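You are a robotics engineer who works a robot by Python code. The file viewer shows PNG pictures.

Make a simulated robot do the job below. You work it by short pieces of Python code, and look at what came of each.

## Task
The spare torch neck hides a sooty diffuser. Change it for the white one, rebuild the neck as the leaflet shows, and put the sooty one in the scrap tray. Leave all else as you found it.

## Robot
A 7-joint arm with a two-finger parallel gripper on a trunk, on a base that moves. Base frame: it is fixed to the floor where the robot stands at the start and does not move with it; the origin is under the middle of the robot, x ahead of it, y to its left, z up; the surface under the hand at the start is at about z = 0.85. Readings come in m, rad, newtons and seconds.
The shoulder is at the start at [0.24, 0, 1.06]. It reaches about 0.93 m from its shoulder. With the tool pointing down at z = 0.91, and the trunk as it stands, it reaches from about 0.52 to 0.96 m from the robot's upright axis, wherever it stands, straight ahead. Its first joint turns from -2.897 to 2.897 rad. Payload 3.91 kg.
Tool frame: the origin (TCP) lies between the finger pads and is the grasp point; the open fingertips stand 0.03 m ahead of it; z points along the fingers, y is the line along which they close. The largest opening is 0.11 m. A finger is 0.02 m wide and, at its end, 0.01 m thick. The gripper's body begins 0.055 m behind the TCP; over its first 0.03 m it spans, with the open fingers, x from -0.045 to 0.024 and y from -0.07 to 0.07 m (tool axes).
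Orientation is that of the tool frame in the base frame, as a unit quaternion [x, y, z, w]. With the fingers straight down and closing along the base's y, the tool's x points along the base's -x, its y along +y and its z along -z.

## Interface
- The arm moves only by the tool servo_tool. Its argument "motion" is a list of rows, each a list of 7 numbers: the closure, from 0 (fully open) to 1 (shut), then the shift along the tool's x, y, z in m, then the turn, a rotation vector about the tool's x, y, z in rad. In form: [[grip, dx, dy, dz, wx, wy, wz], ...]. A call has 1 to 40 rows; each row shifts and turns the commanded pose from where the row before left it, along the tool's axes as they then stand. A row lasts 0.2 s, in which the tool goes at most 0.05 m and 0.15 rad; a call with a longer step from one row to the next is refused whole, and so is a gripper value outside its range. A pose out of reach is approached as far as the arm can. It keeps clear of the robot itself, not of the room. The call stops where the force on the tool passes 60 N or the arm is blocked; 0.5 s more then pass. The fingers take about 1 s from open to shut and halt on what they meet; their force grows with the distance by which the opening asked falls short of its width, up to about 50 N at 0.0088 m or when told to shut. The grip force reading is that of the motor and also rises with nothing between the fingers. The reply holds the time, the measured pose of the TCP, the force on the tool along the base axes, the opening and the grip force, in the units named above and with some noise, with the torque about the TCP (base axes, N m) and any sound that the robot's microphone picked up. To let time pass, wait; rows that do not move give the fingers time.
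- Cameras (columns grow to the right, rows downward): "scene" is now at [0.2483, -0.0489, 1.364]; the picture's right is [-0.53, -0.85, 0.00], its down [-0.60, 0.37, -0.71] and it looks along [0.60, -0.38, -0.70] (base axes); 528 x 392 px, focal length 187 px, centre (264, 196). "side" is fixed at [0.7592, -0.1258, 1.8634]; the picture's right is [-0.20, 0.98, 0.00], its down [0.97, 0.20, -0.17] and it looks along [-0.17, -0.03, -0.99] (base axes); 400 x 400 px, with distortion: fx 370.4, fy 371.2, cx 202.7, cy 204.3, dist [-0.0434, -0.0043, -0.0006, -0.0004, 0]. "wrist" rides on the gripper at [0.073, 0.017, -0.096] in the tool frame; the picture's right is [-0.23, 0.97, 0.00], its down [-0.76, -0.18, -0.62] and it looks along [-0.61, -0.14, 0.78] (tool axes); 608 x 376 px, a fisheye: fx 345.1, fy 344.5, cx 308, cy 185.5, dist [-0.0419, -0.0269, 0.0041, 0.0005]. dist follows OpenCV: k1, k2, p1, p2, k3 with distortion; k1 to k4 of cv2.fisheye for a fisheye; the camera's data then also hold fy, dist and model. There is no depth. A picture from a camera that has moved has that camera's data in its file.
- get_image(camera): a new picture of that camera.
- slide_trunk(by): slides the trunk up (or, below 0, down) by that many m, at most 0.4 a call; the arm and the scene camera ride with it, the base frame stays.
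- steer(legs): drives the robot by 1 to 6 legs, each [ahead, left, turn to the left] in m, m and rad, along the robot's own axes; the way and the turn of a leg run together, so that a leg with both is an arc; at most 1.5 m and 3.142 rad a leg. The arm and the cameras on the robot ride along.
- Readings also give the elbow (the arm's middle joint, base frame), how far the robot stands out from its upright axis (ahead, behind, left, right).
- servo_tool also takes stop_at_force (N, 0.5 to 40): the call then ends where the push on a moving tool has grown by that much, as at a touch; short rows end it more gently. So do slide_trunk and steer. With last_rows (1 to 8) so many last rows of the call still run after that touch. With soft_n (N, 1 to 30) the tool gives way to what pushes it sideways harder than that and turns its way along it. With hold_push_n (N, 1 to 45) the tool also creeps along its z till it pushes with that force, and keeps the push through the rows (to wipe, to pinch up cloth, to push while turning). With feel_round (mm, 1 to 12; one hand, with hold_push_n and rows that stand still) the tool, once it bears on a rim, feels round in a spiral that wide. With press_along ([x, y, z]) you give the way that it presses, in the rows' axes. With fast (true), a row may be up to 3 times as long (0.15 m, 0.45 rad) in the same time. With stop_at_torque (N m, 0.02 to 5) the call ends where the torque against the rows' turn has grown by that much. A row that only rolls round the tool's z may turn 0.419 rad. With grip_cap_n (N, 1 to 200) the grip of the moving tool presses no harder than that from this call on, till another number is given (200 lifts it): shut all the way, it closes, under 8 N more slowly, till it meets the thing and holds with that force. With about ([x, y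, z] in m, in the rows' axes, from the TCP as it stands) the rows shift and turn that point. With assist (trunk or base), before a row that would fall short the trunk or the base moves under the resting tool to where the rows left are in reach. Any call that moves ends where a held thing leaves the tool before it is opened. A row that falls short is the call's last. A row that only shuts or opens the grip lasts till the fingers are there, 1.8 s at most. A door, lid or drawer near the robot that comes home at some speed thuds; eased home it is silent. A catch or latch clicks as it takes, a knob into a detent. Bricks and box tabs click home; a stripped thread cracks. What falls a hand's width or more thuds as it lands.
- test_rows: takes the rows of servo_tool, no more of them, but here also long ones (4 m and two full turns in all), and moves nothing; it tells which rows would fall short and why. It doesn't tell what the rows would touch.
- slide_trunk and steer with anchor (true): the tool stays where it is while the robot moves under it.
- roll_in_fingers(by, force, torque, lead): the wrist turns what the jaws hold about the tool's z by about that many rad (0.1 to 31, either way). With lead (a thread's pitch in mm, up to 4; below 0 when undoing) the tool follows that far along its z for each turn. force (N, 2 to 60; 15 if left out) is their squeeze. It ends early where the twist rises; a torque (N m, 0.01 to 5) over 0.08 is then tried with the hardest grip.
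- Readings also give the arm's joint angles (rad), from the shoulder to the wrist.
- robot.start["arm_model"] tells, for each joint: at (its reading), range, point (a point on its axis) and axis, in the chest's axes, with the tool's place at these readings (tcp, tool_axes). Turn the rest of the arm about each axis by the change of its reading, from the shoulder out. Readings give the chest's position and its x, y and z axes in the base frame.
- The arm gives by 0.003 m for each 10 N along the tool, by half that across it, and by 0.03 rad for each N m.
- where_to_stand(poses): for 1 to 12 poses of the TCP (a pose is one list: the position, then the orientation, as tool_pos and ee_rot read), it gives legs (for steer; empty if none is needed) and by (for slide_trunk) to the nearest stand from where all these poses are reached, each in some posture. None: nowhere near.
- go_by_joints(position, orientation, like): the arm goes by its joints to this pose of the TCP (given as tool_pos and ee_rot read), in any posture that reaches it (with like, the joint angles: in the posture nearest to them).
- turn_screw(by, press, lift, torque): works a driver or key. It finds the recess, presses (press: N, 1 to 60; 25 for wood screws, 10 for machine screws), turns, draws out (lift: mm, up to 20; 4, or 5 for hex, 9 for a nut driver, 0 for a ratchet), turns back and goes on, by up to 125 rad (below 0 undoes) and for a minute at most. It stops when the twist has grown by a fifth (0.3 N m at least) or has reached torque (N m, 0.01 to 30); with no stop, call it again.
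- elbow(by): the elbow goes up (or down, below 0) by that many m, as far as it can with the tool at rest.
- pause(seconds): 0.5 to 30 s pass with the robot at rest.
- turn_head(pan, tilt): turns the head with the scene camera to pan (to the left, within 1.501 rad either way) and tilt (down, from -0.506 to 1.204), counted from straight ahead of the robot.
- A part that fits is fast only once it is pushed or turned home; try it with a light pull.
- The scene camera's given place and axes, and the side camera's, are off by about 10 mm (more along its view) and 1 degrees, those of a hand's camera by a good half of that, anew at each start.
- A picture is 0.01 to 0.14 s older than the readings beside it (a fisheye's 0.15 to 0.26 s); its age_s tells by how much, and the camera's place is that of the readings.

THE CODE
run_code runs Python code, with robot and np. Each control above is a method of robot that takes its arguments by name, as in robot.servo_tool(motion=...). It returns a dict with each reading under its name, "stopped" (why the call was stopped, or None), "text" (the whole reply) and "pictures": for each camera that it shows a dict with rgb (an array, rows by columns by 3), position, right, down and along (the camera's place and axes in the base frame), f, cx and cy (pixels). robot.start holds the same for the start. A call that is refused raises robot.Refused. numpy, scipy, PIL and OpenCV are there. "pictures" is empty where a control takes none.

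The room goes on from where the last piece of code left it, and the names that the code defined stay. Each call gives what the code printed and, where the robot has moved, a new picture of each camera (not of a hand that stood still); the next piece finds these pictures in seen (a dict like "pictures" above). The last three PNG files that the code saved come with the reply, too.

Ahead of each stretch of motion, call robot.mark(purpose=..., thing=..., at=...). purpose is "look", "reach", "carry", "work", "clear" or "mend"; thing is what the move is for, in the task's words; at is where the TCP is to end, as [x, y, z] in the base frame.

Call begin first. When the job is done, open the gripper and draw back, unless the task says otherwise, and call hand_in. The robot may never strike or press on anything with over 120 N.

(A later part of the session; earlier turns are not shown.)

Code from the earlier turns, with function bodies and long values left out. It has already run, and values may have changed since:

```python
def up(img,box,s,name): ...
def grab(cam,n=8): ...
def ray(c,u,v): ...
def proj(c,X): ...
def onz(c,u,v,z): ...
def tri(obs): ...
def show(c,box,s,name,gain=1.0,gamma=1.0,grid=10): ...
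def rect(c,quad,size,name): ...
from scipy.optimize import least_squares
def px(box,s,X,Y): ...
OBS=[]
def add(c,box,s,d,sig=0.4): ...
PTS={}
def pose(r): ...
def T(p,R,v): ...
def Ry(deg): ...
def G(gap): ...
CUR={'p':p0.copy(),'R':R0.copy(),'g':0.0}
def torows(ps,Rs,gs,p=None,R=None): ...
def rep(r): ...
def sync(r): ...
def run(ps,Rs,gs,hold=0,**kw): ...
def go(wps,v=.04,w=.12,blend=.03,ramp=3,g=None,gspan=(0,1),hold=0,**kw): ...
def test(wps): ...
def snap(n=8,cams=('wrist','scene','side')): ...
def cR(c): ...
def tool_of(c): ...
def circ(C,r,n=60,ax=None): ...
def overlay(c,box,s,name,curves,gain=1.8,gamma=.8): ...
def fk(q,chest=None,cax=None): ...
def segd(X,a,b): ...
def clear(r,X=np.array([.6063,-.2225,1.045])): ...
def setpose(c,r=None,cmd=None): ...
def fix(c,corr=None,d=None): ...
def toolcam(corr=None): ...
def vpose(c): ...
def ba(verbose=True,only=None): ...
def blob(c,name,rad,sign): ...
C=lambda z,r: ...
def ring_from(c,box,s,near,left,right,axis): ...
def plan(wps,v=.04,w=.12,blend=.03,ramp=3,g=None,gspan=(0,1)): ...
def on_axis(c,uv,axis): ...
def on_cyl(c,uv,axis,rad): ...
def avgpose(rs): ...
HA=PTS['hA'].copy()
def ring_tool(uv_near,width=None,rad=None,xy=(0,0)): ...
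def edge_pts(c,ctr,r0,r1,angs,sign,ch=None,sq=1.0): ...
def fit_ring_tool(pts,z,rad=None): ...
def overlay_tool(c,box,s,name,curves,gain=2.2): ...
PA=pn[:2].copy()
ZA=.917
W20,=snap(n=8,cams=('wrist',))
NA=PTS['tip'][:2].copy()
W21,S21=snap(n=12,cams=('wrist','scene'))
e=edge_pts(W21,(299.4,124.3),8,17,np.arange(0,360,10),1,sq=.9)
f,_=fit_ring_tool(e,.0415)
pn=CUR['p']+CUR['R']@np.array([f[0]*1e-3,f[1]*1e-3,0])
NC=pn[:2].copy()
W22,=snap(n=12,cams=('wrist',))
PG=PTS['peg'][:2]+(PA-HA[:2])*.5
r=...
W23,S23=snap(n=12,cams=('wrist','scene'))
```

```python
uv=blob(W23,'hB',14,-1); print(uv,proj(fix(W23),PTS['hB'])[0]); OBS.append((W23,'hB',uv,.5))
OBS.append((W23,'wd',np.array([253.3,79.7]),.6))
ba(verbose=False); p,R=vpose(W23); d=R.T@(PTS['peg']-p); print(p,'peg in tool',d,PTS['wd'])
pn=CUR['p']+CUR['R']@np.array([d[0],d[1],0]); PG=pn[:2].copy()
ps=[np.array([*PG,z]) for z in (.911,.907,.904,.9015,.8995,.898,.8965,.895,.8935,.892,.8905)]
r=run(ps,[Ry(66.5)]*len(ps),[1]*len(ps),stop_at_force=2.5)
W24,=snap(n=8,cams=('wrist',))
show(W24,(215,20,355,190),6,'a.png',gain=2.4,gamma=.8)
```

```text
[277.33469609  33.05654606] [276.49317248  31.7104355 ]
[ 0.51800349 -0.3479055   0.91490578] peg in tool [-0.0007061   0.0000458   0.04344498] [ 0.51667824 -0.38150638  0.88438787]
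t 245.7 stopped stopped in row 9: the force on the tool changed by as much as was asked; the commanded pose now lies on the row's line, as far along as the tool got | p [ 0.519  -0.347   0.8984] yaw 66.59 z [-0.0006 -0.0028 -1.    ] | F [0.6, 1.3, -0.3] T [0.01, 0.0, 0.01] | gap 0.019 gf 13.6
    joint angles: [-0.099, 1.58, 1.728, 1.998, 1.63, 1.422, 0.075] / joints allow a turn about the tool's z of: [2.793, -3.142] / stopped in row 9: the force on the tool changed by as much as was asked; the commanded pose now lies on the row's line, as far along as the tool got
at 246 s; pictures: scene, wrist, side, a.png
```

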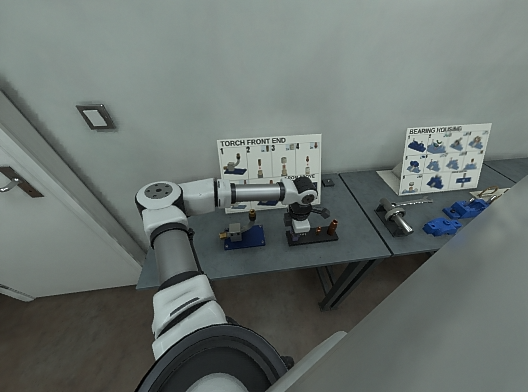

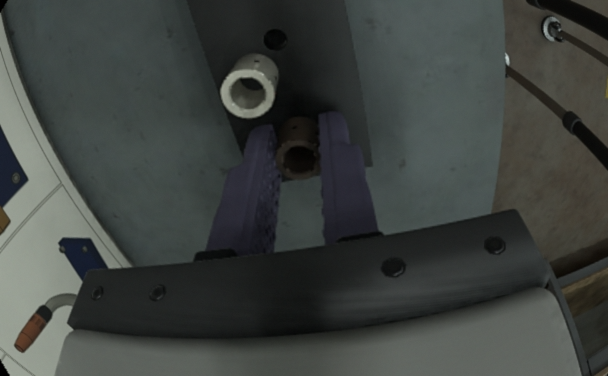

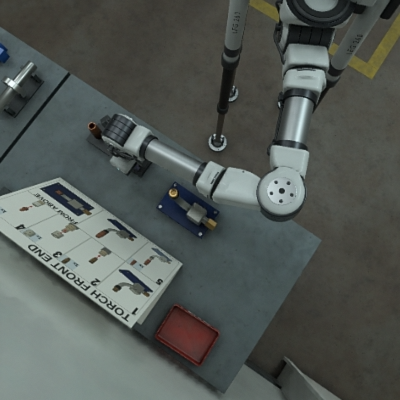

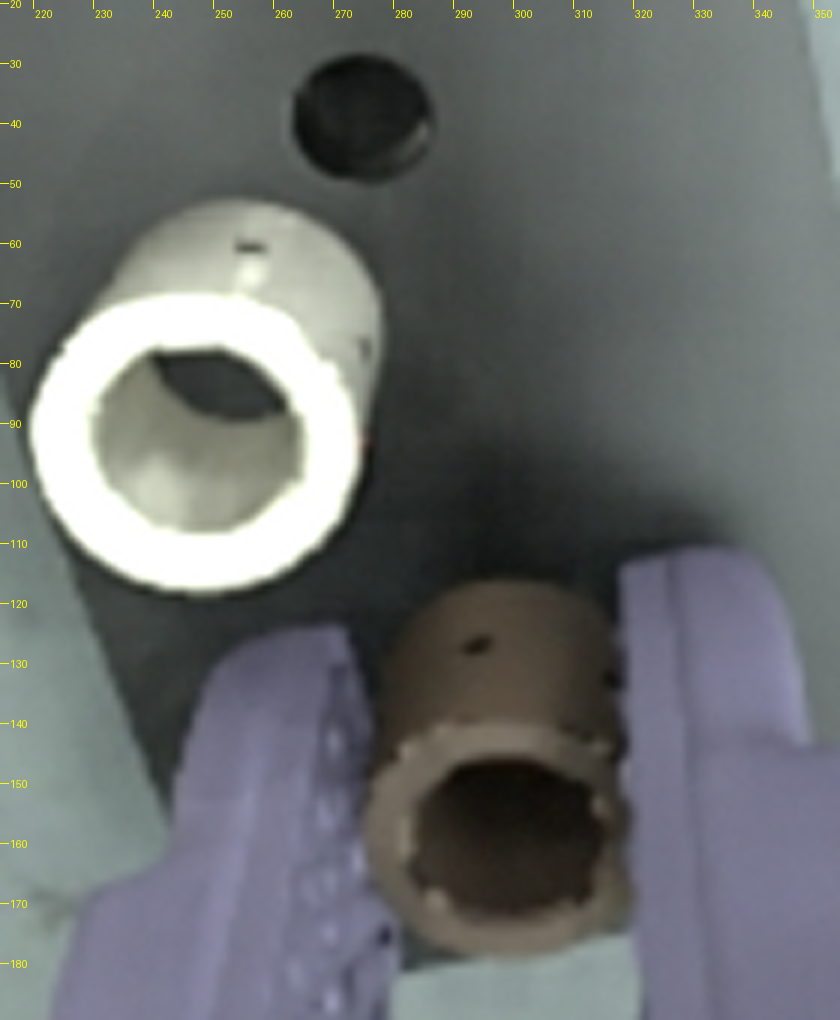

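```python
ZG=.8978; CUR['p']=np.array([*PG,ZG]); CUR['R']=Ry(66.5)
robot.mark(purpose='clear',thing='sooty diffuser',at=[*PG,.95])
r=robot.servo_tool(motion=[[G(.03),0,0,0,0,0,0]]); CUR['g']=G(.03); rep(r)
W25,=snap(n=8,cams=('wrist',)); W25['cmd']=(CUR['p'].copy(),CUR['R'].copy())
robot.mark(purpose='mend',thing='tip holder that came out with the contact tip',at=[*PA,.914])
r=go([([*PG,.962],Ry(66.5)),([*PA,.962],Ry(66.5)),([*PA,.914],Ry(66.5))],v=.025,blend=.02,hold=2)
W26,=snap(n=12,cams=('wrist',)); W26['cmd']=(CUR['p'].copy(),CUR['R'].copy())
show(W25,(215,20,355,190),6,'a.png',gain=2.4,gamma=.8)
show(W26,(255,80,345,250),7,'b.png',gain=2.4,gamma=.8)
```

```text
t 246.3 stopped None | p [ 0.519  -0.347   0.8983] yaw 66.59 z [-0.0006 -0.0028 -1.    ] | F [0.0, -1.0, 0.1] T [-0.04, -0.03, 0.0] | gap 0.0303 gf 0.1
    mean force: [0.22, 0.1, 0.2] / joint angles: [-0.099, 1.58, 1.728, 2.0, 1.63, 1.422, 0.075] / joints allow a turn about the tool's z of: [2.793, -3.142]
t 249.0 stopped None | p [ 0.4826 -0.4296  0.9141] yaw 66.59 z [-0.0006 -0.0028 -1.    ] | F [-0.3, -0.8, 0.2] T [0.03, 0.03, -0.02] | gap 0.0303 gf 0.0
    mean force: [0.26, -0.27, -0.43] / joint angles: [0.15, 1.6, 1.696, 1.831, 1.576, 1.44, 0.0] / joints allow a turn about the tool's z of: [2.967, -2.967]
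at 249 s; pictures: scene, wrist, side, a.png, b.png
```

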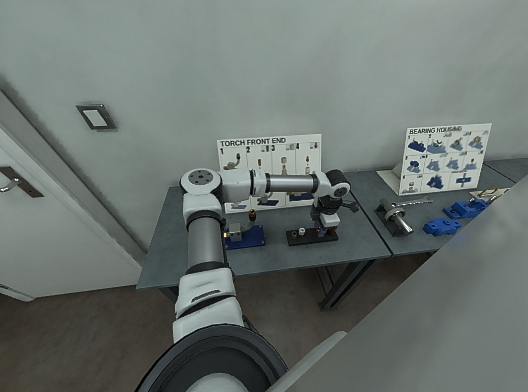

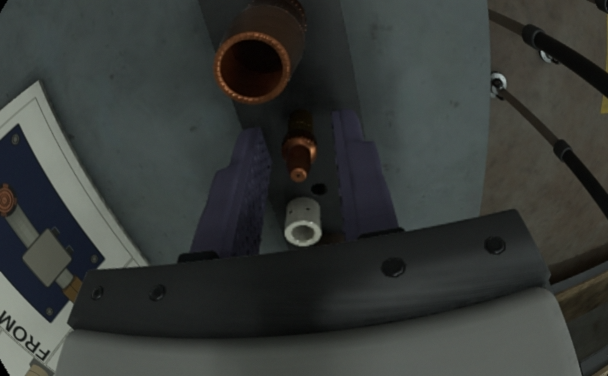

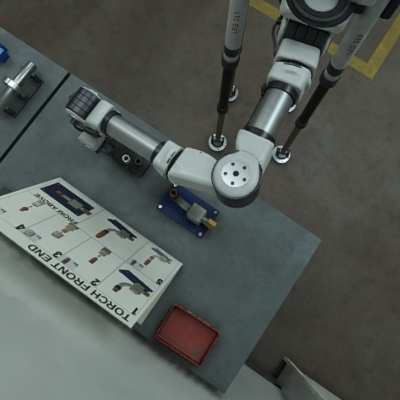

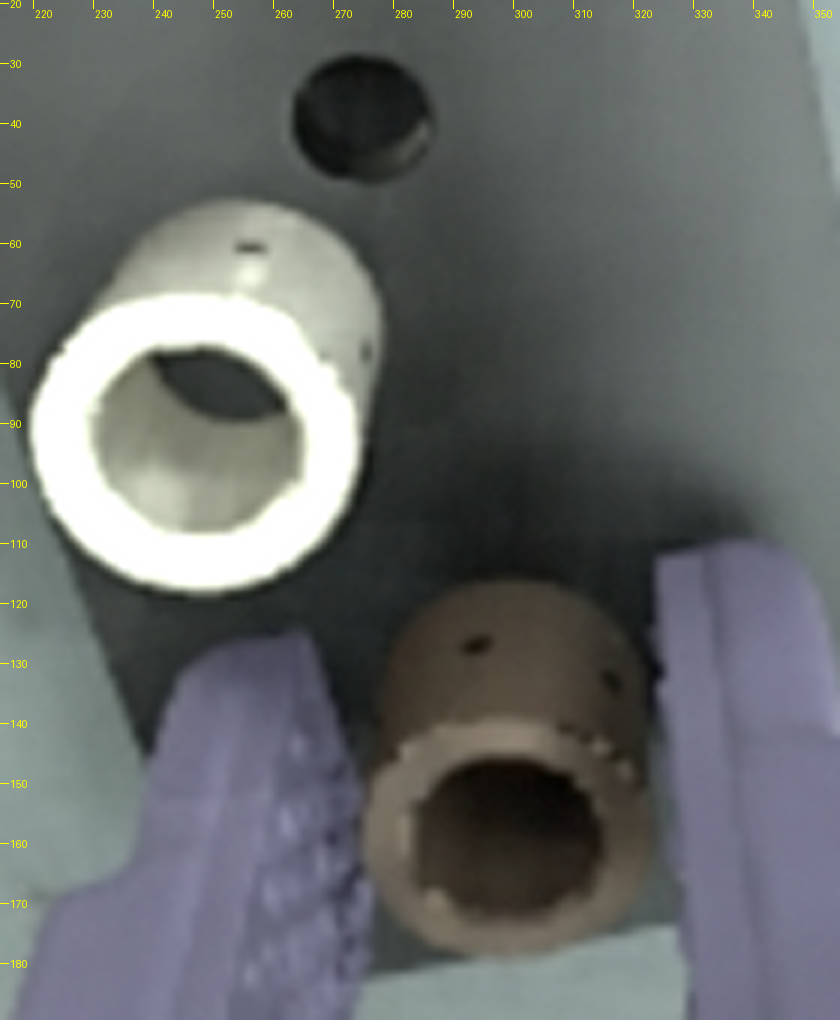

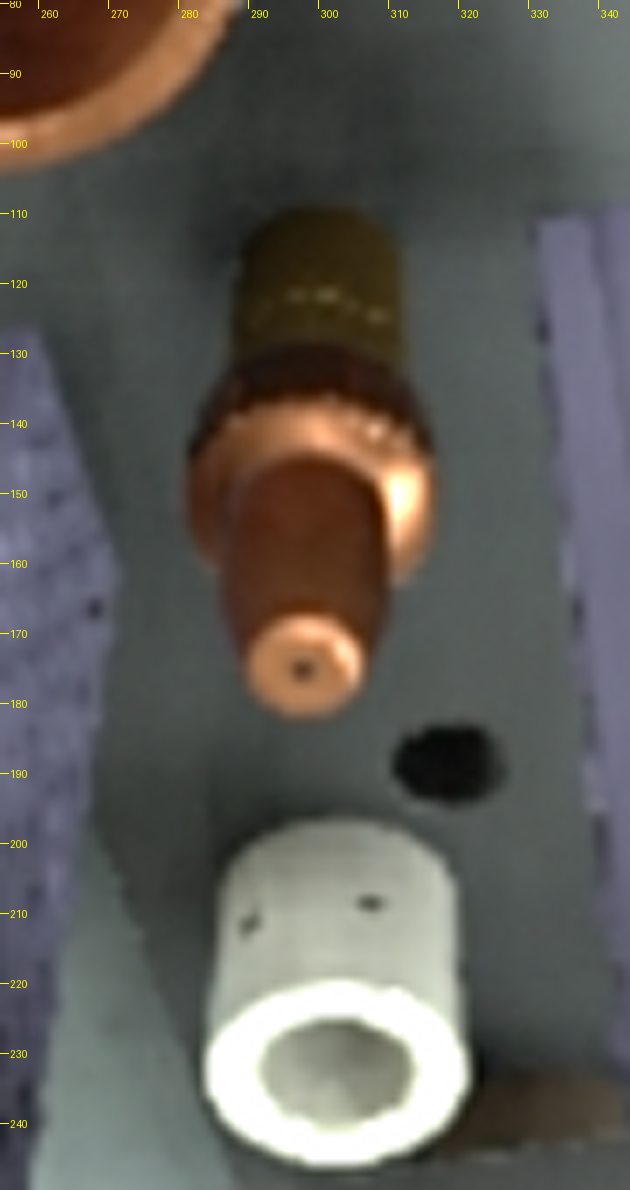

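```python
tc=toolcam()
print('W15 (on the neck axis)',onz(tc,298.9,169,.007),'W20',onz(tc,297.6,168,.0068),'W26',onz(tc,297.8,175.1,.0038))
r=robot.servo_tool(motion=[[1,0,0,0,0,0,0]]*3,grip_cap_n=30); CUR['g']=1.; rep(r)
W27,=snap(n=12,cams=('wrist',))
show(W27,(270,95,330,190),10,'a.png',gain=2.6,gamma=.8,grid=5)
```

```text
W15 (on the neck axis) [-0.00065282  0.00005777  0.007     ] W20 [ 0.0000613  -0.00028118  0.0068    ] W26 [-0.00113444 -0.00042121  0.0038    ]
t 250.8 stopped None | p [ 0.4826 -0.4298  0.9138] yaw 66.59 z [-0.0006 -0.0028 -1.    ] | F [0.1, 0.4, 0.5] T [0.03, 0.0, 0.02] | gap 0.0135 gf 31.3
    mean force: [-0.06, 0.37, -0.06] / joint angles: [0.15, 1.6, 1.696, 1.829, 1.576, 1.438, 0.0] / joints allow a turn about the tool's z of: [2.967, -2.967]
at 251 s; pictures: scene, wrist, side, a.png
```

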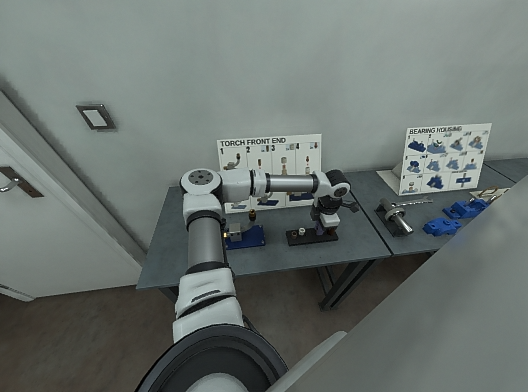

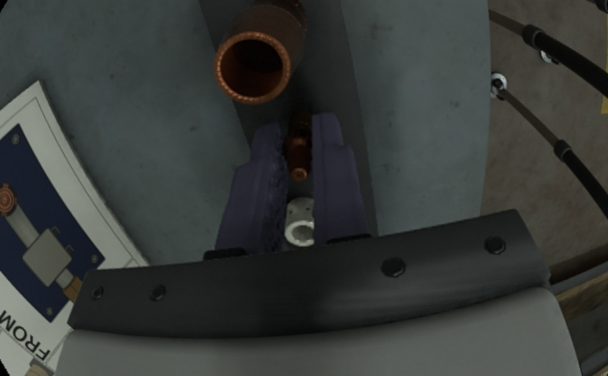

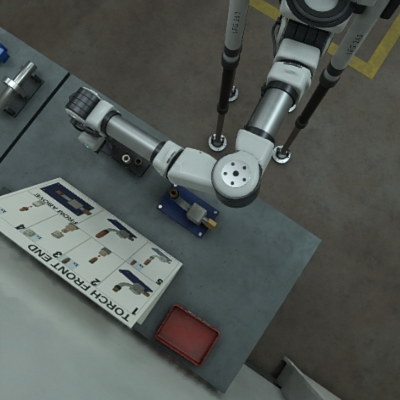

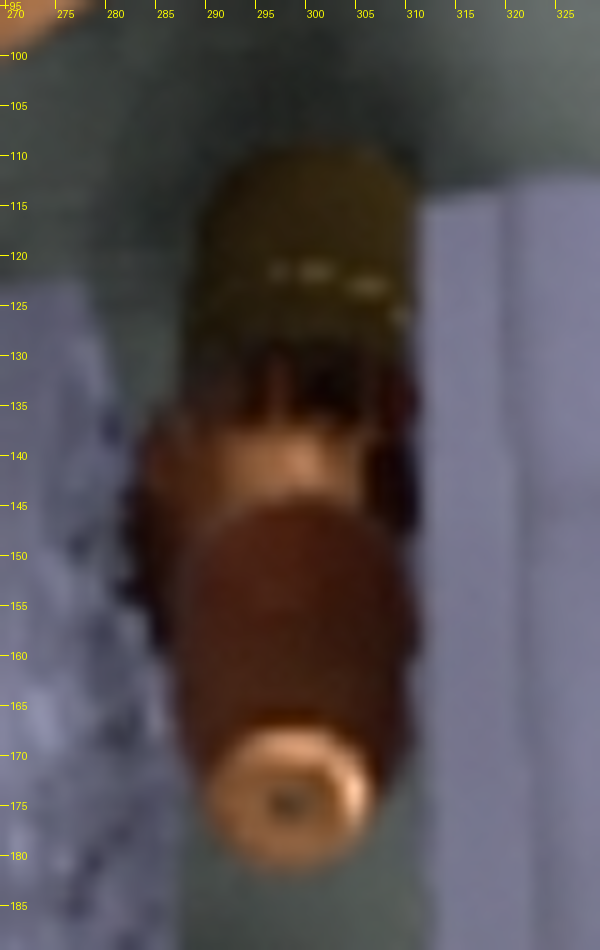

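```python
robot.mark(purpose='mend',thing='tip holder that came out with the contact tip',at=[*NA,1.052])
YAW=222.
r=go([([*PA,.975],Ry(66.5)),([.53,-.35,1.06],Ry(135)),([*NA,1.10],Ry(YAW)),([*NA,1.066],Ry(YAW))],v=.035,w=.145,blend=.02,hold=2)
W28,S28=snap(n=12,cams=('wrist','scene')); W28['cmd']=(CUR['p'].copy(),CUR['R'].copy())
overlay(W28,(270,65,330,190),9,'a.png',[C(.998,.0099),C(.998,.0052)],gain=2.6)
show(W28,(275,80,325,135),20,'b.png',gain=2.4,gamma=.8,grid=5)
```

```text
t 256.1 stopped None | p [ 0.6065 -0.2215  1.0647] yaw -137.80 z [-0.0011 -0.0026 -1.    ] | F [-0.3, -0.4, -0.3] T [-0.01, -0.02, 0.01] | gap 0.0135 gf 30.8
    mean force: [-0.62, -0.04, -0.76] / joint angles: [-0.508, 1.852, 1.445, 2.021, 1.264, 1.557, -2.265] / joints allow a turn about the tool's z of: [5.236, -0.873]
at 256 s; pictures: scene, wrist, side, a.png, b.png
```

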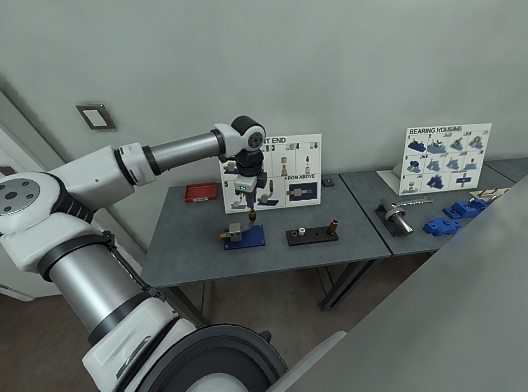

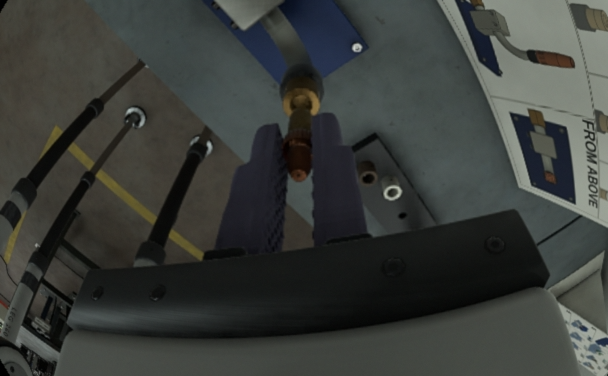

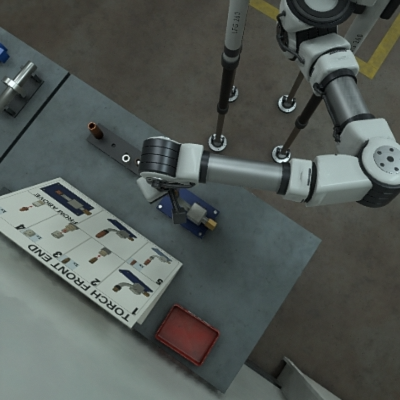

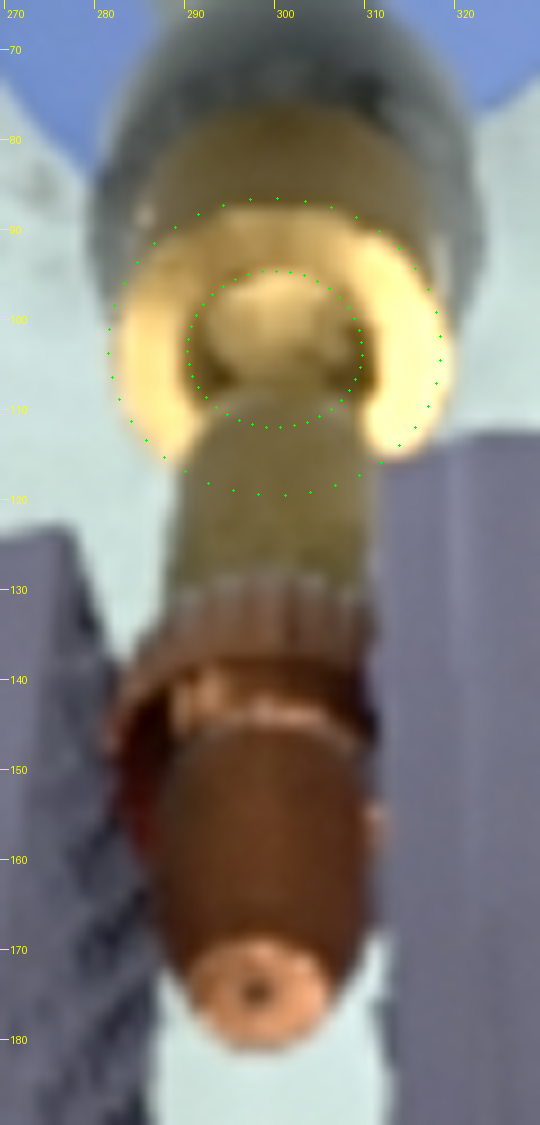

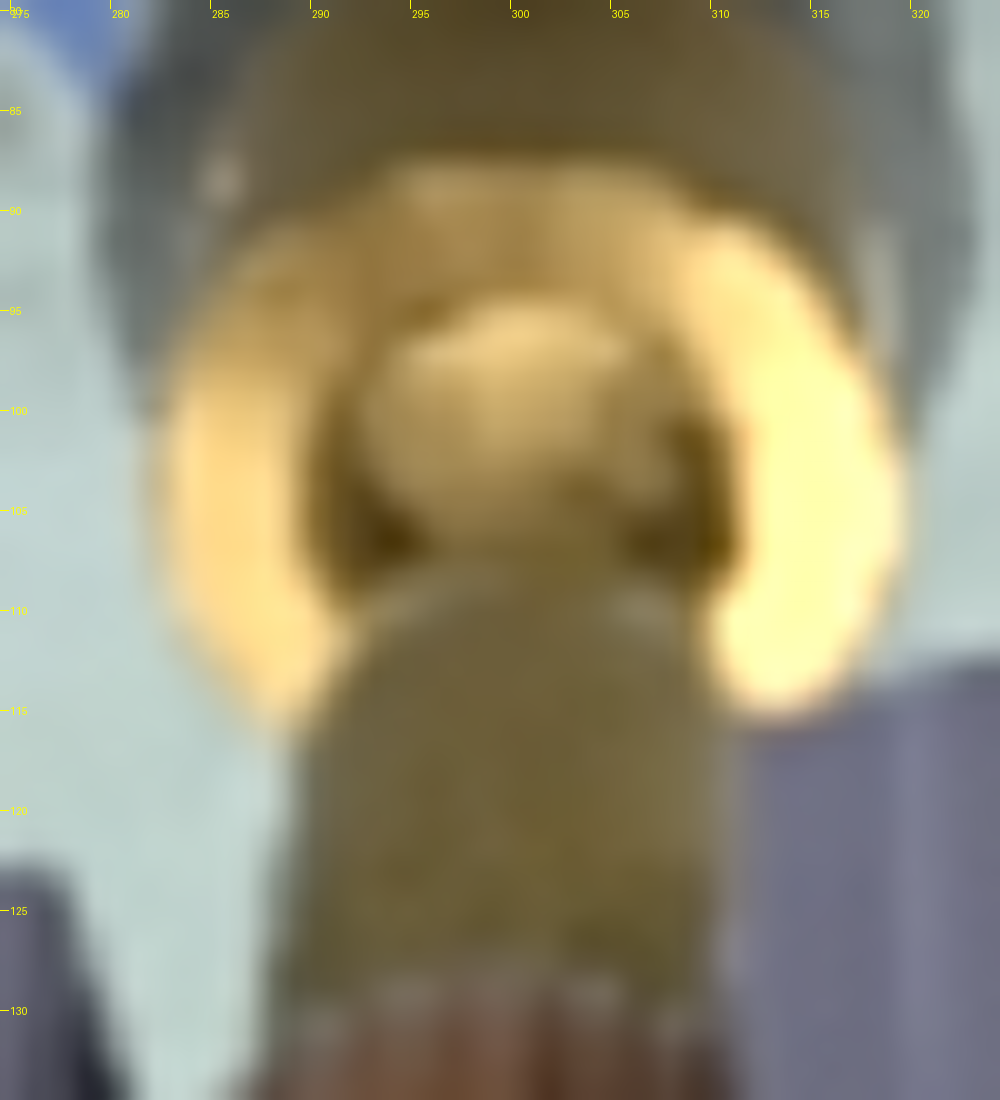

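```python
e=edge_pts(W28,(300.7,103.5),13,23,np.arange(-200,21,10),-1,ch=(1,0,-.5),sq=.9)
print(vpose(W28)[0])
for zz in (.066,.067,.068): print('neck',zz,fit_ring_tool(e,zz))
def ring3(near,left,right,z):
    tc=toolcam()
    def f(x):
        uv=proj(tc,circ([x[0]*1e-3,x[1]*1e-3,z],x[2]*1e-3,300)); return [uv[:,1].min()-near,uv[:,0].min()-left,uv[:,0].max()-right]
    return np.round(least_squares(f,[0,0,6.]).x,2)
print('neck3',ring3(87.3,282,319.5,.067))
print('shoulder W26',ring3(108.8,288.0,312.3,.0502),'W20',ring3(104.7,288.4,312.2,.0533))
print('shoulder now',ring3(108.3,288.3,312.0,.0502))
print('tip top',onz(tc,298.1,174.7,.0030),onz(tc,298.1,174.7,.0038))
```

```text
[ 0.60609236 -0.22217598  1.06497633]
neck 0.066 (array([-0.15, -0.28,  9.75]), np.float64(0.2))
neck 0.067 (array([-0.6 , -0.41,  9.81]), np.float64(0.2))
neck 0.068 (array([-1.04, -0.54,  9.87]), np.float64(0.2))
neck3 [-0.77 -0.37 10.06]
shoulder W26 [-1.37 -0.49  6.01] W20 [-0.56 -0.28  5.96]
shoulder now [-0.95 -0.39  5.85]
tip top [-0.00040171 -0.00010376  0.003     ] [-0.00097478 -0.00026393  0.0038    ]
at 256 s; pictures: none, as the robot has not moved
```

```python
pn=CUR['p']+CUR['R']@np.array([.0003,0,0]); XY=pn[:2].copy()
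ps=[np.array([*XY,z]) for z in (1.063,1.060,1.058,1.0565,1.055,1.0535,1.052,1.0505,1.049,1.0475)]
r=run(ps,[Ry(YAW)]*len(ps),[1]*len(ps),stop_at_force=3)
W29,=snap(n=12,cams=('wrist',)); print(vpose(W29)[0] if 'P' in W29 else tool_of(W29)[0])
show(W29,(270,75,330,190),9,'a.png',gain=2.4,gamma=.8,grid=5)
```

```text
t 257.8 stopped stopped in row 6: the force on the tool changed by as much as was asked; the commanded pose now lies on the row's line, as far along as the tool got | p [ 0.606  -0.2223  1.0551] yaw -137.91 z [-0.0011 -0.0026 -1.    ] | F [0.3, -0.2, -0.6] T [0.0, -0.03, -0.04] | gap 0.0135 gf 31.7
    joint angles: [-0.508, 1.841, 1.464, 2.032, 1.281, 1.541, -2.267] / joints allow a turn about the tool's z of: [5.236, -0.873] / stopped in row 6: the force on the tool changed by as much as was asked; the commanded pose now lies on the row's line, as far along as the tool got
[ 0.60507647 -0.22174459  1.0532255 ]
at 258 s; pictures: scene, wrist, side, a.png
```

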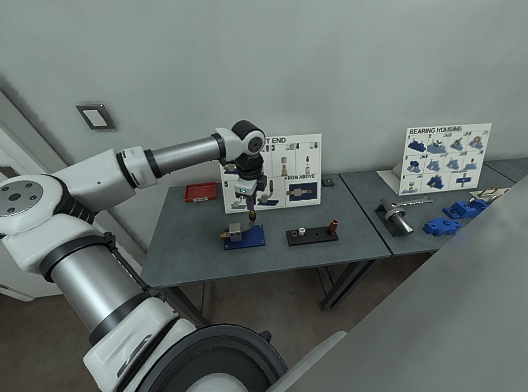

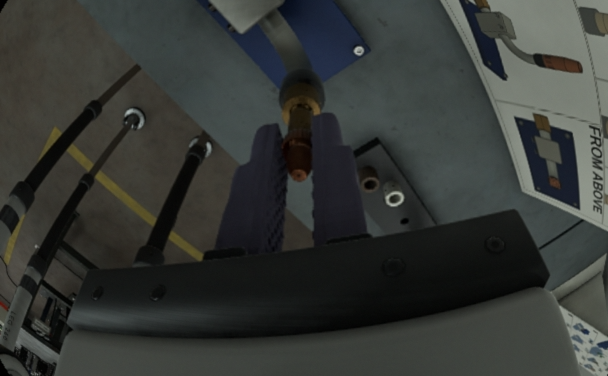

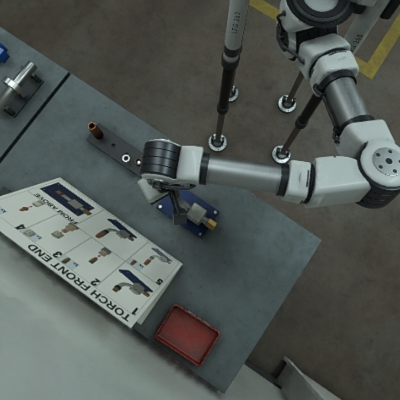

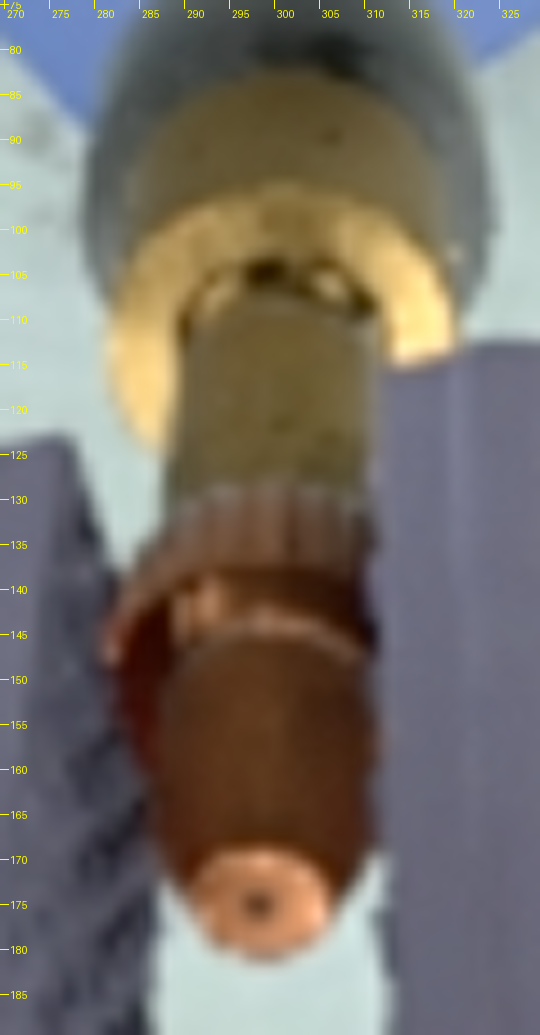

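```python
robot.mark(purpose='mend',thing='tip holder that came out with the contact tip',at=[*NA,1.048])
try:
    r=robot.servo_tool(motion=[[1,0,0,0,0,0,.1]]+[[1,0,0,0,0,0,.245]]*20+[[1,0,0,0,0,0,.1]],hold_push_n=4,stop_at_torque=.15,about=[-.0008,-.0002,.03])
except robot.Refused as ex:
    print('refused',ex)
    r=robot.servo_tool(motion=[[1,0,0,0,0,0,.145]]*35,hold_push_n=4,stop_at_torque=.15,about=[-.0008,-.0002,.03])
rep(r); print(r['text'])
W30,=snap(n=12,cams=('wrist',)); print(tool_of(W30)[0])
show(W30,(270,75,330,190),9,'a.png',gain=2.4,gamma=.8,grid=5)
```

```text
t 262.6 stopped None | p [ 0.6064 -0.2207  1.0535] yaw -70.21 z [ 0.  0. -1.] | F [-0.2, 0.0, 2.2] T [-0.01, 0.02, 0.02] | gap 0.0135 gf 30.9
    joint angles: [-0.45, 1.555, 1.293, 2.033, 1.459, 1.826, 2.775] / joints allow a turn about the tool's z of: [0.175, -5.934]
t: 262.6
tool_pos: [0.6064, -0.2207, 1.0535]
ee_rot: [0.575, 0.818, 0.0, 0.0]
wrist_force: [-0.2, 0.0, 2.2]
wrist_torque: [-0.01, 0.02, 0.02]
finger_gap: 0.0135
grip_force: 30.9
joint angles: [-0.45, 1.555, 1.293, 2.033, 1.459, 1.826, 2.775]
elbow: [0.58, 0.1258, 1.1632]
joints allow a turn about the tool's z of: [0.175, -5.934]
trunk travel left (down, up): [-0.674, 0.008]
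robot x, y, heading: [-0.0031, -0.0013, -0.004]
stands out: [0.667, 0.34, 0.34, 0.34]
chest position: [0.1389, 0.0002, 1.1594]
chest axes: [[1.0, 0.0, 0.0001], [0.0, 1.0, 0.0], [-0.0001, 0.0, 1.0]]
head pan, tilt: [-0.559, 0.778]
[ 0.60496354 -0.22183608  1.0531794 ]
at 263 s; pictures: scene, wrist, side, a.png
```

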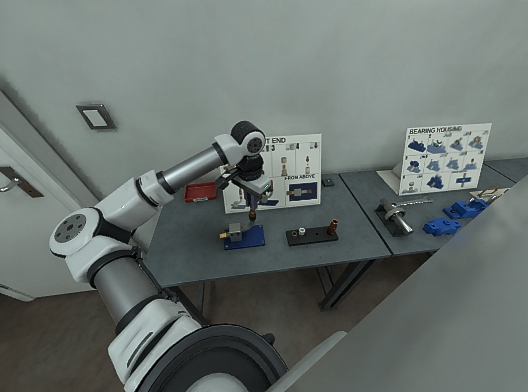

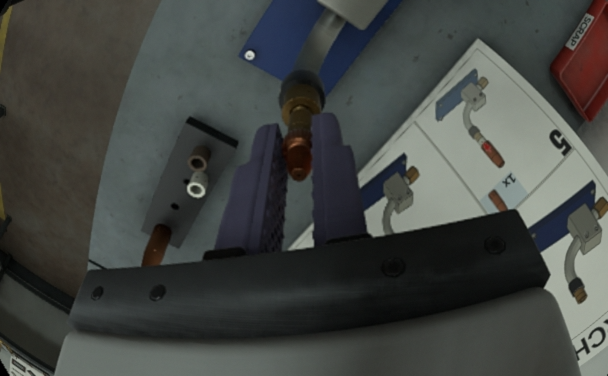

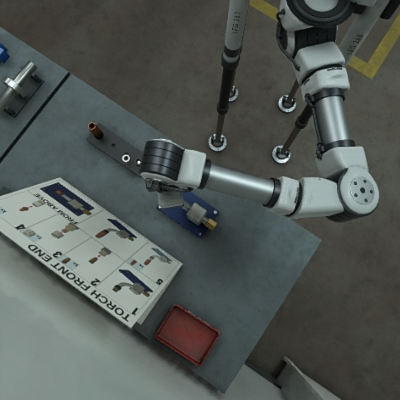

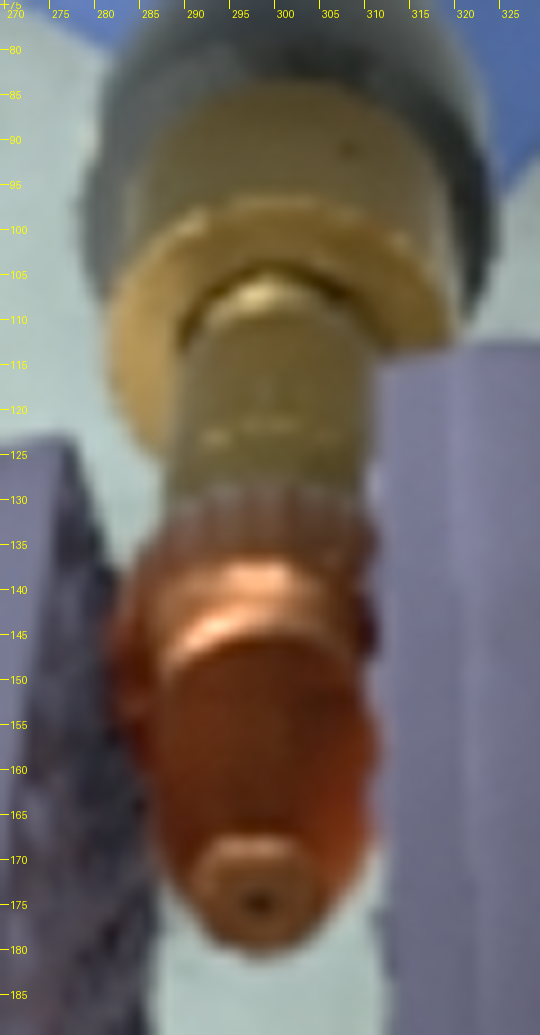

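```python
r=robot.servo_tool(motion=[[1,0,0,-.001,0,0,0]]*2+[[1,0,0,0,0,0,0]]*3); rep(r)
W31,=snap(n=12,cams=('wrist',)); print(tool_of(W31)[0])
show(W31,(270,75,330,190),9,'a.png',gain=2.4,gamma=.8,grid=5)
```

```text
t 263.7 stopped None | p [ 0.6065 -0.2208  1.0535] yaw -70.46 z [ 0.0012  0.0016 -1.    ] | F [0.0, -0.1, -3.0] T [-0.01, -0.02, 0.01] | gap 0.0135 gf 31.6
    mean force: [-0.12, 0.59, -2.95] / joint angles: [-0.466, 1.604, 1.33, 2.035, 1.431, 1.772, 2.782] / joints allow a turn about the tool's z of: [0.175, -5.934]
[ 0.60497095 -0.2218817   1.0532288 ]
at 264 s; pictures: scene, wrist, side, a.png
```

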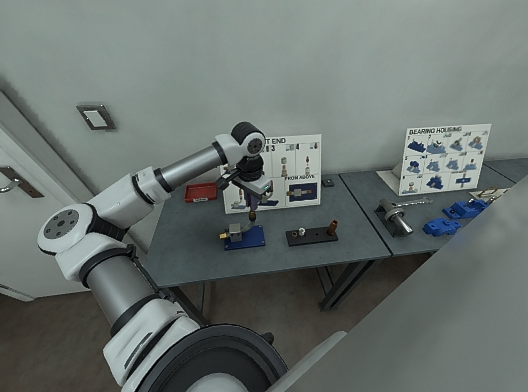

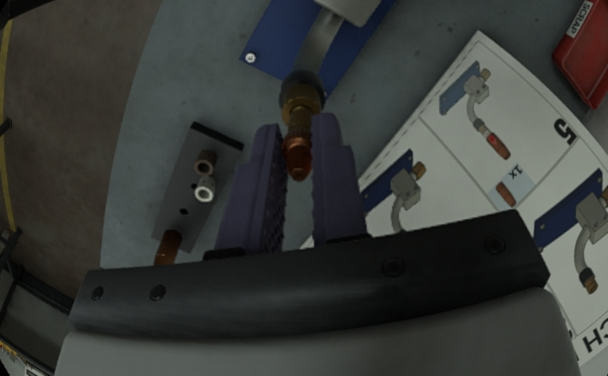

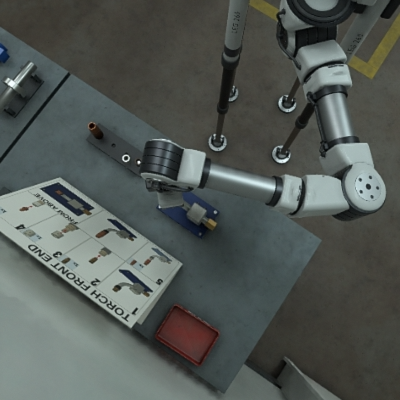

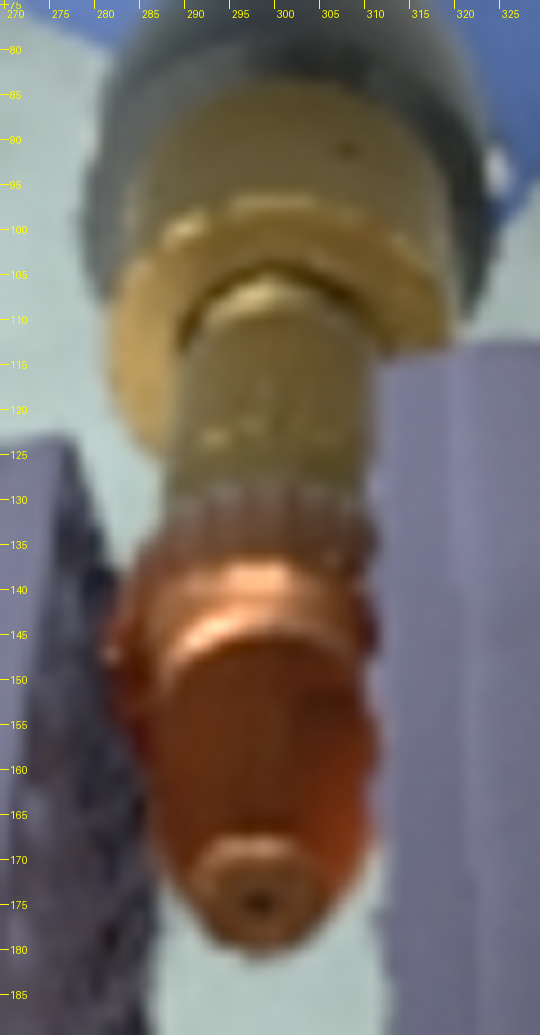

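```python
def roll_rows(g,ang,dz=0.,step=.4):
    n=int(np.ceil(abs(ang)/step))+1; w=np.ones(n); w[0]=w[-1]=.5; w/=w.sum()
    return [[g,0,0,float(dz*a),0,0,float(ang*a)] for a in w]
def stroke(back,fwd,pitch,torque,first=(0,0,0),gap=.023,cap=None,step=.4):
    kw={} if cap is None else dict(grip_cap_n=cap)
    rows=[[G(gap),0,0,0,0,0,0]]+roll_rows(G(gap),-back)+[[1,0,0,0,0,0,0]]
    r=robot.servo_tool(motion=([[G(gap),0,0,0,0,0,0],[G(gap),*first,0,0,0]]+rows[1:] if any(first) else rows),**kw); rep(r)
    if r['stopped']: return r
    r=robot.servo_tool(motion=roll_rows(1,fwd,fwd/2/np.pi*pitch,step),stop_at_torque=torque); rep(r); return r
try:
    print(robot.test_rows(motion=roll_rows(1,-1,-.0003))['text'])
    r=stroke(5.0,4.7,.0015,.1,first=(-.0008,-.0002,.001),cap=20)
except robot.Refused as ex: print('refused',ex)
W32,=snap(n=8,cams=('wrist',)); print(tool_of(W32)[0])
show(W32,(270,75,330,190),9,'a.png',gain=2.4,gamma=.8,grid=5)
```

```text
every row is in reach
t 268.9 stopped None | p [ 0.6046 -0.2219  1.0518] yaw -143.53 z [-0.0032 -0.0032 -1.    ] | F [-0.2, -0.5, 0.8] T [-0.02, 0.02, 0.0] | gap 0.0141 gf 18.9
    joint angles: [-0.508, 1.869, 1.485, 2.033, 1.267, 1.51, -2.166] / joints allow a turn about the tool's z of: [5.236, -0.873]
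t 272.3 stopped None | p [ 0.6056 -0.2222  1.051 ] yaw -52.98 z [-0.0027  0.0036 -1.    ] | F [-0.7, 0.0, -0.8] T [0.05, 0.03, 0.02] | gap 0.0141 gf 19.0
    joint angles: [-0.478, 1.691, 1.374, 2.026, 1.372, 1.695, 2.496] / joints allow a turn about the tool's z of: [0.524, -5.585]
[ 0.60588035 -0.2229923   1.05101345]
at 272 s; pictures: scene, wrist, side, a.png
```

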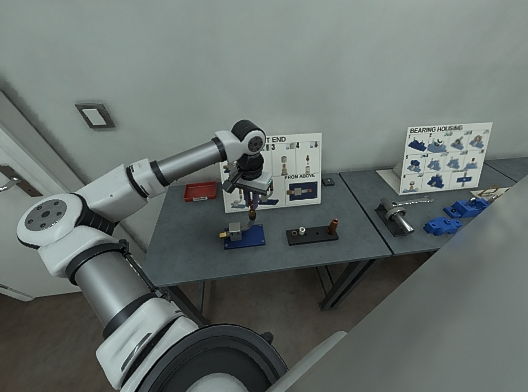

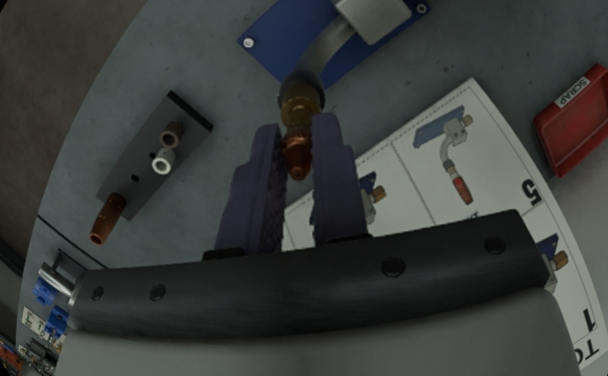

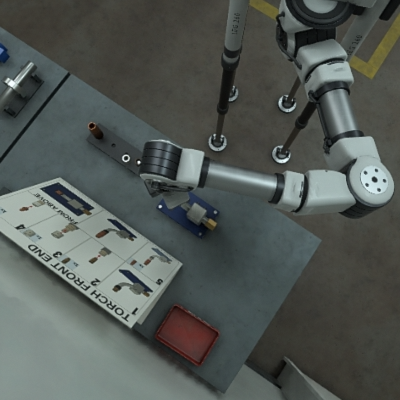

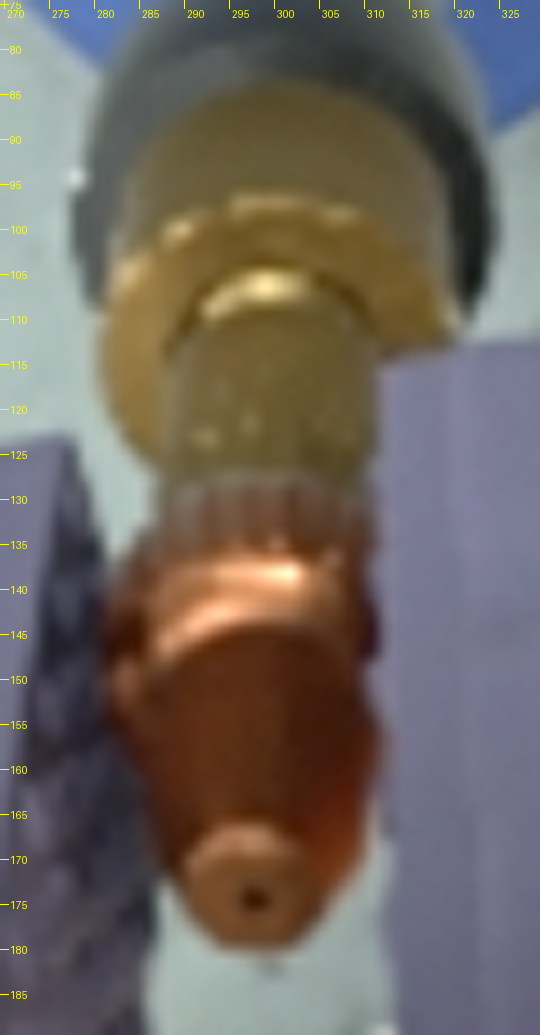

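```python
for k in range(4):
    r=stroke(4.7,4.7,.0015,.1)
    if r['stopped']: break
print(r['text'])
W33,=snap(n=8,cams=('wrist',)); print(tool_of(W33)[0])
show(W33,(270,75,330,190),9,'a.png',gain=2.4,gamma=.8,grid=5)
```

```text
t 277.6 stopped None | p [ 0.6053 -0.223   1.0516] yaw -143.64 z [ 0.0012 -0.0038 -1.    ] | F [-1.1, -0.1, 3.1] T [-0.01, 0.05, 0.01] | gap 0.0141 gf 18.7
    joint angles: [-0.513, 1.897, 1.501, 2.035, 1.248, 1.482, -2.155] / joints allow a turn about the tool's z of: [5.236, -0.873]
t 280.6 stopped None | p [ 0.6057 -0.2215  1.0526] yaw -53.08 z [-0.0027 -0.0009 -1.    ] | F [0.4, -0.5, 2.5] T [0.02, -0.01, -0.02] | gap 0.0141 gf 18.6
    joint angles: [-0.471, 1.648, 1.356, 2.03, 1.401, 1.73, 2.489] / joints allow a turn about the tool's z of: [0.524, -5.585]
t 285.0 stopped None | p [ 0.6058 -0.2226  1.0505] yaw -143.64 z [ 0.0012 -0.0038 -1.    ] | F [0.4, 0.6, 0.1] T [0.0, -0.04, -0.01] | gap 0.0141 gf 18.7
    joint angles: [-0.511, 1.915, 1.515, 2.035, 1.237, 1.464, -2.15] / joints allow a turn about the tool's z of: [5.236, -0.873]
t 288.0 stopped None | p [ 0.6064 -0.2232  1.0505] yaw -53.13 z [ 0.0018 -0.0054 -1.    ] | F [2.2, -2.0, -0.5] T [-0.08, -0.01, 0.01] | gap 0.0141 gf 18.8
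    joint angles: [-0.478, 1.656, 1.361, 2.037, 1.401, 1.712, 2.492] / joints allow a turn about the tool's z of: [0.524, -5.585]
t 293.2 stopped None | p [ 0.6059 -0.2229  1.0503] yaw -143.64 z [-0.0007 -0.0044 -1.    ] | F [-0.1, -0.1, -0.9] T [0.0, 0.02, 0.01] | gap 0.0141 gf 18.8
    joint angles: [-0.511, 1.892, 1.51, 2.037, 1.255, 1.475, -2.154] / joints allow a turn about the tool's z of: [5.236, -0.873]
t 296.2 stopped None | p [ 0.6061 -0.2217  1.0473] yaw -53.13 z [-0.0018  0.0009 -1.    ] | F [-0.5, -0.2, -1.3] T [0.02, 0.01, 0.02] | gap 0.0139 gf 18.7
    joint angles: [-0.476, 1.656, 1.365, 2.032, 1.4, 1.716, 2.491] / joints allow a turn about the tool's z of: [0.524, -5.585]
t 301.0 stopped None | p [ 0.6057 -0.2215  1.0473] yaw -143.53 z [-0.0013 -0.0025 -1.    ] | F [-0.2, 0.1, -0.8] T [0.02, -0.01, 0.03] | gap 0.0139 gf 19.4
    joint angles: [-0.513, 1.925, 1.529, 2.037, 1.234, 1.447, -2.149] / joints allow a turn about the tool's z of: [5.236, -0.873]
t 302.5 stopped stopped in row 6: the torque grew by the amount asked; the commanded pose is now the measured one | p [ 0.6064 -0.222   1.0473] yaw 143.38 z [ 0.0006  0.0019 -1.    ] | F [4.0, -0.6, 1.6] T [-0.02, -0.02, -0.01] | gap 0.0136 gf 18.8
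    joint angles: [-0.497, 1.787, 1.45, 2.033, 1.323, 1.581, -0.911] / joints allow a turn about the tool's z of: [3.84, -2.094] / stopped in row 6: the torque grew by the amount asked; the commanded pose is now the measured one
t: 302.5
tool_pos: [0.6064, -0.222, 1.0473]
ee_rot: [0.949, -0.314, 0.0, -0.001]
wrist_force: [4.0, -0.6, 1.6]
wrist_torque: [-0.02, -0.02, -0.01]
finger_gap: 0.0136
grip_force: 18.8
joint angles: [-0.497, 1.787, 1.45, 2.033, 1.323, 1.581, -0.911]
elbow: [0.5642, 0.1392, 1.2403]
joints allow a turn about the tool's z of: [3.84, -2.094]
trunk travel left (down, up): [-0.675, 0.008]
robot x, y, heading: [-0.0031, -0.0014, -0.004]
stands out: [0.679, 0.34, 0.34, 0.34]
chest position: [0.1397, 0.0004, 1.1601]
chest axes: [[1.0, -0.0001, 0.0001], [0.0001, 1.0, 0.0002], [-0.0001, -0.0002, 1.0]]
head pan, tilt: [-0.559, 0.778]
stopped in row 6: the torque grew by the amount asked; the commanded pose is now the measured one
[ 0.6055443  -0.22290997  1.04819439]
at 303 s; pictures: scene, wrist, side, a.png
```

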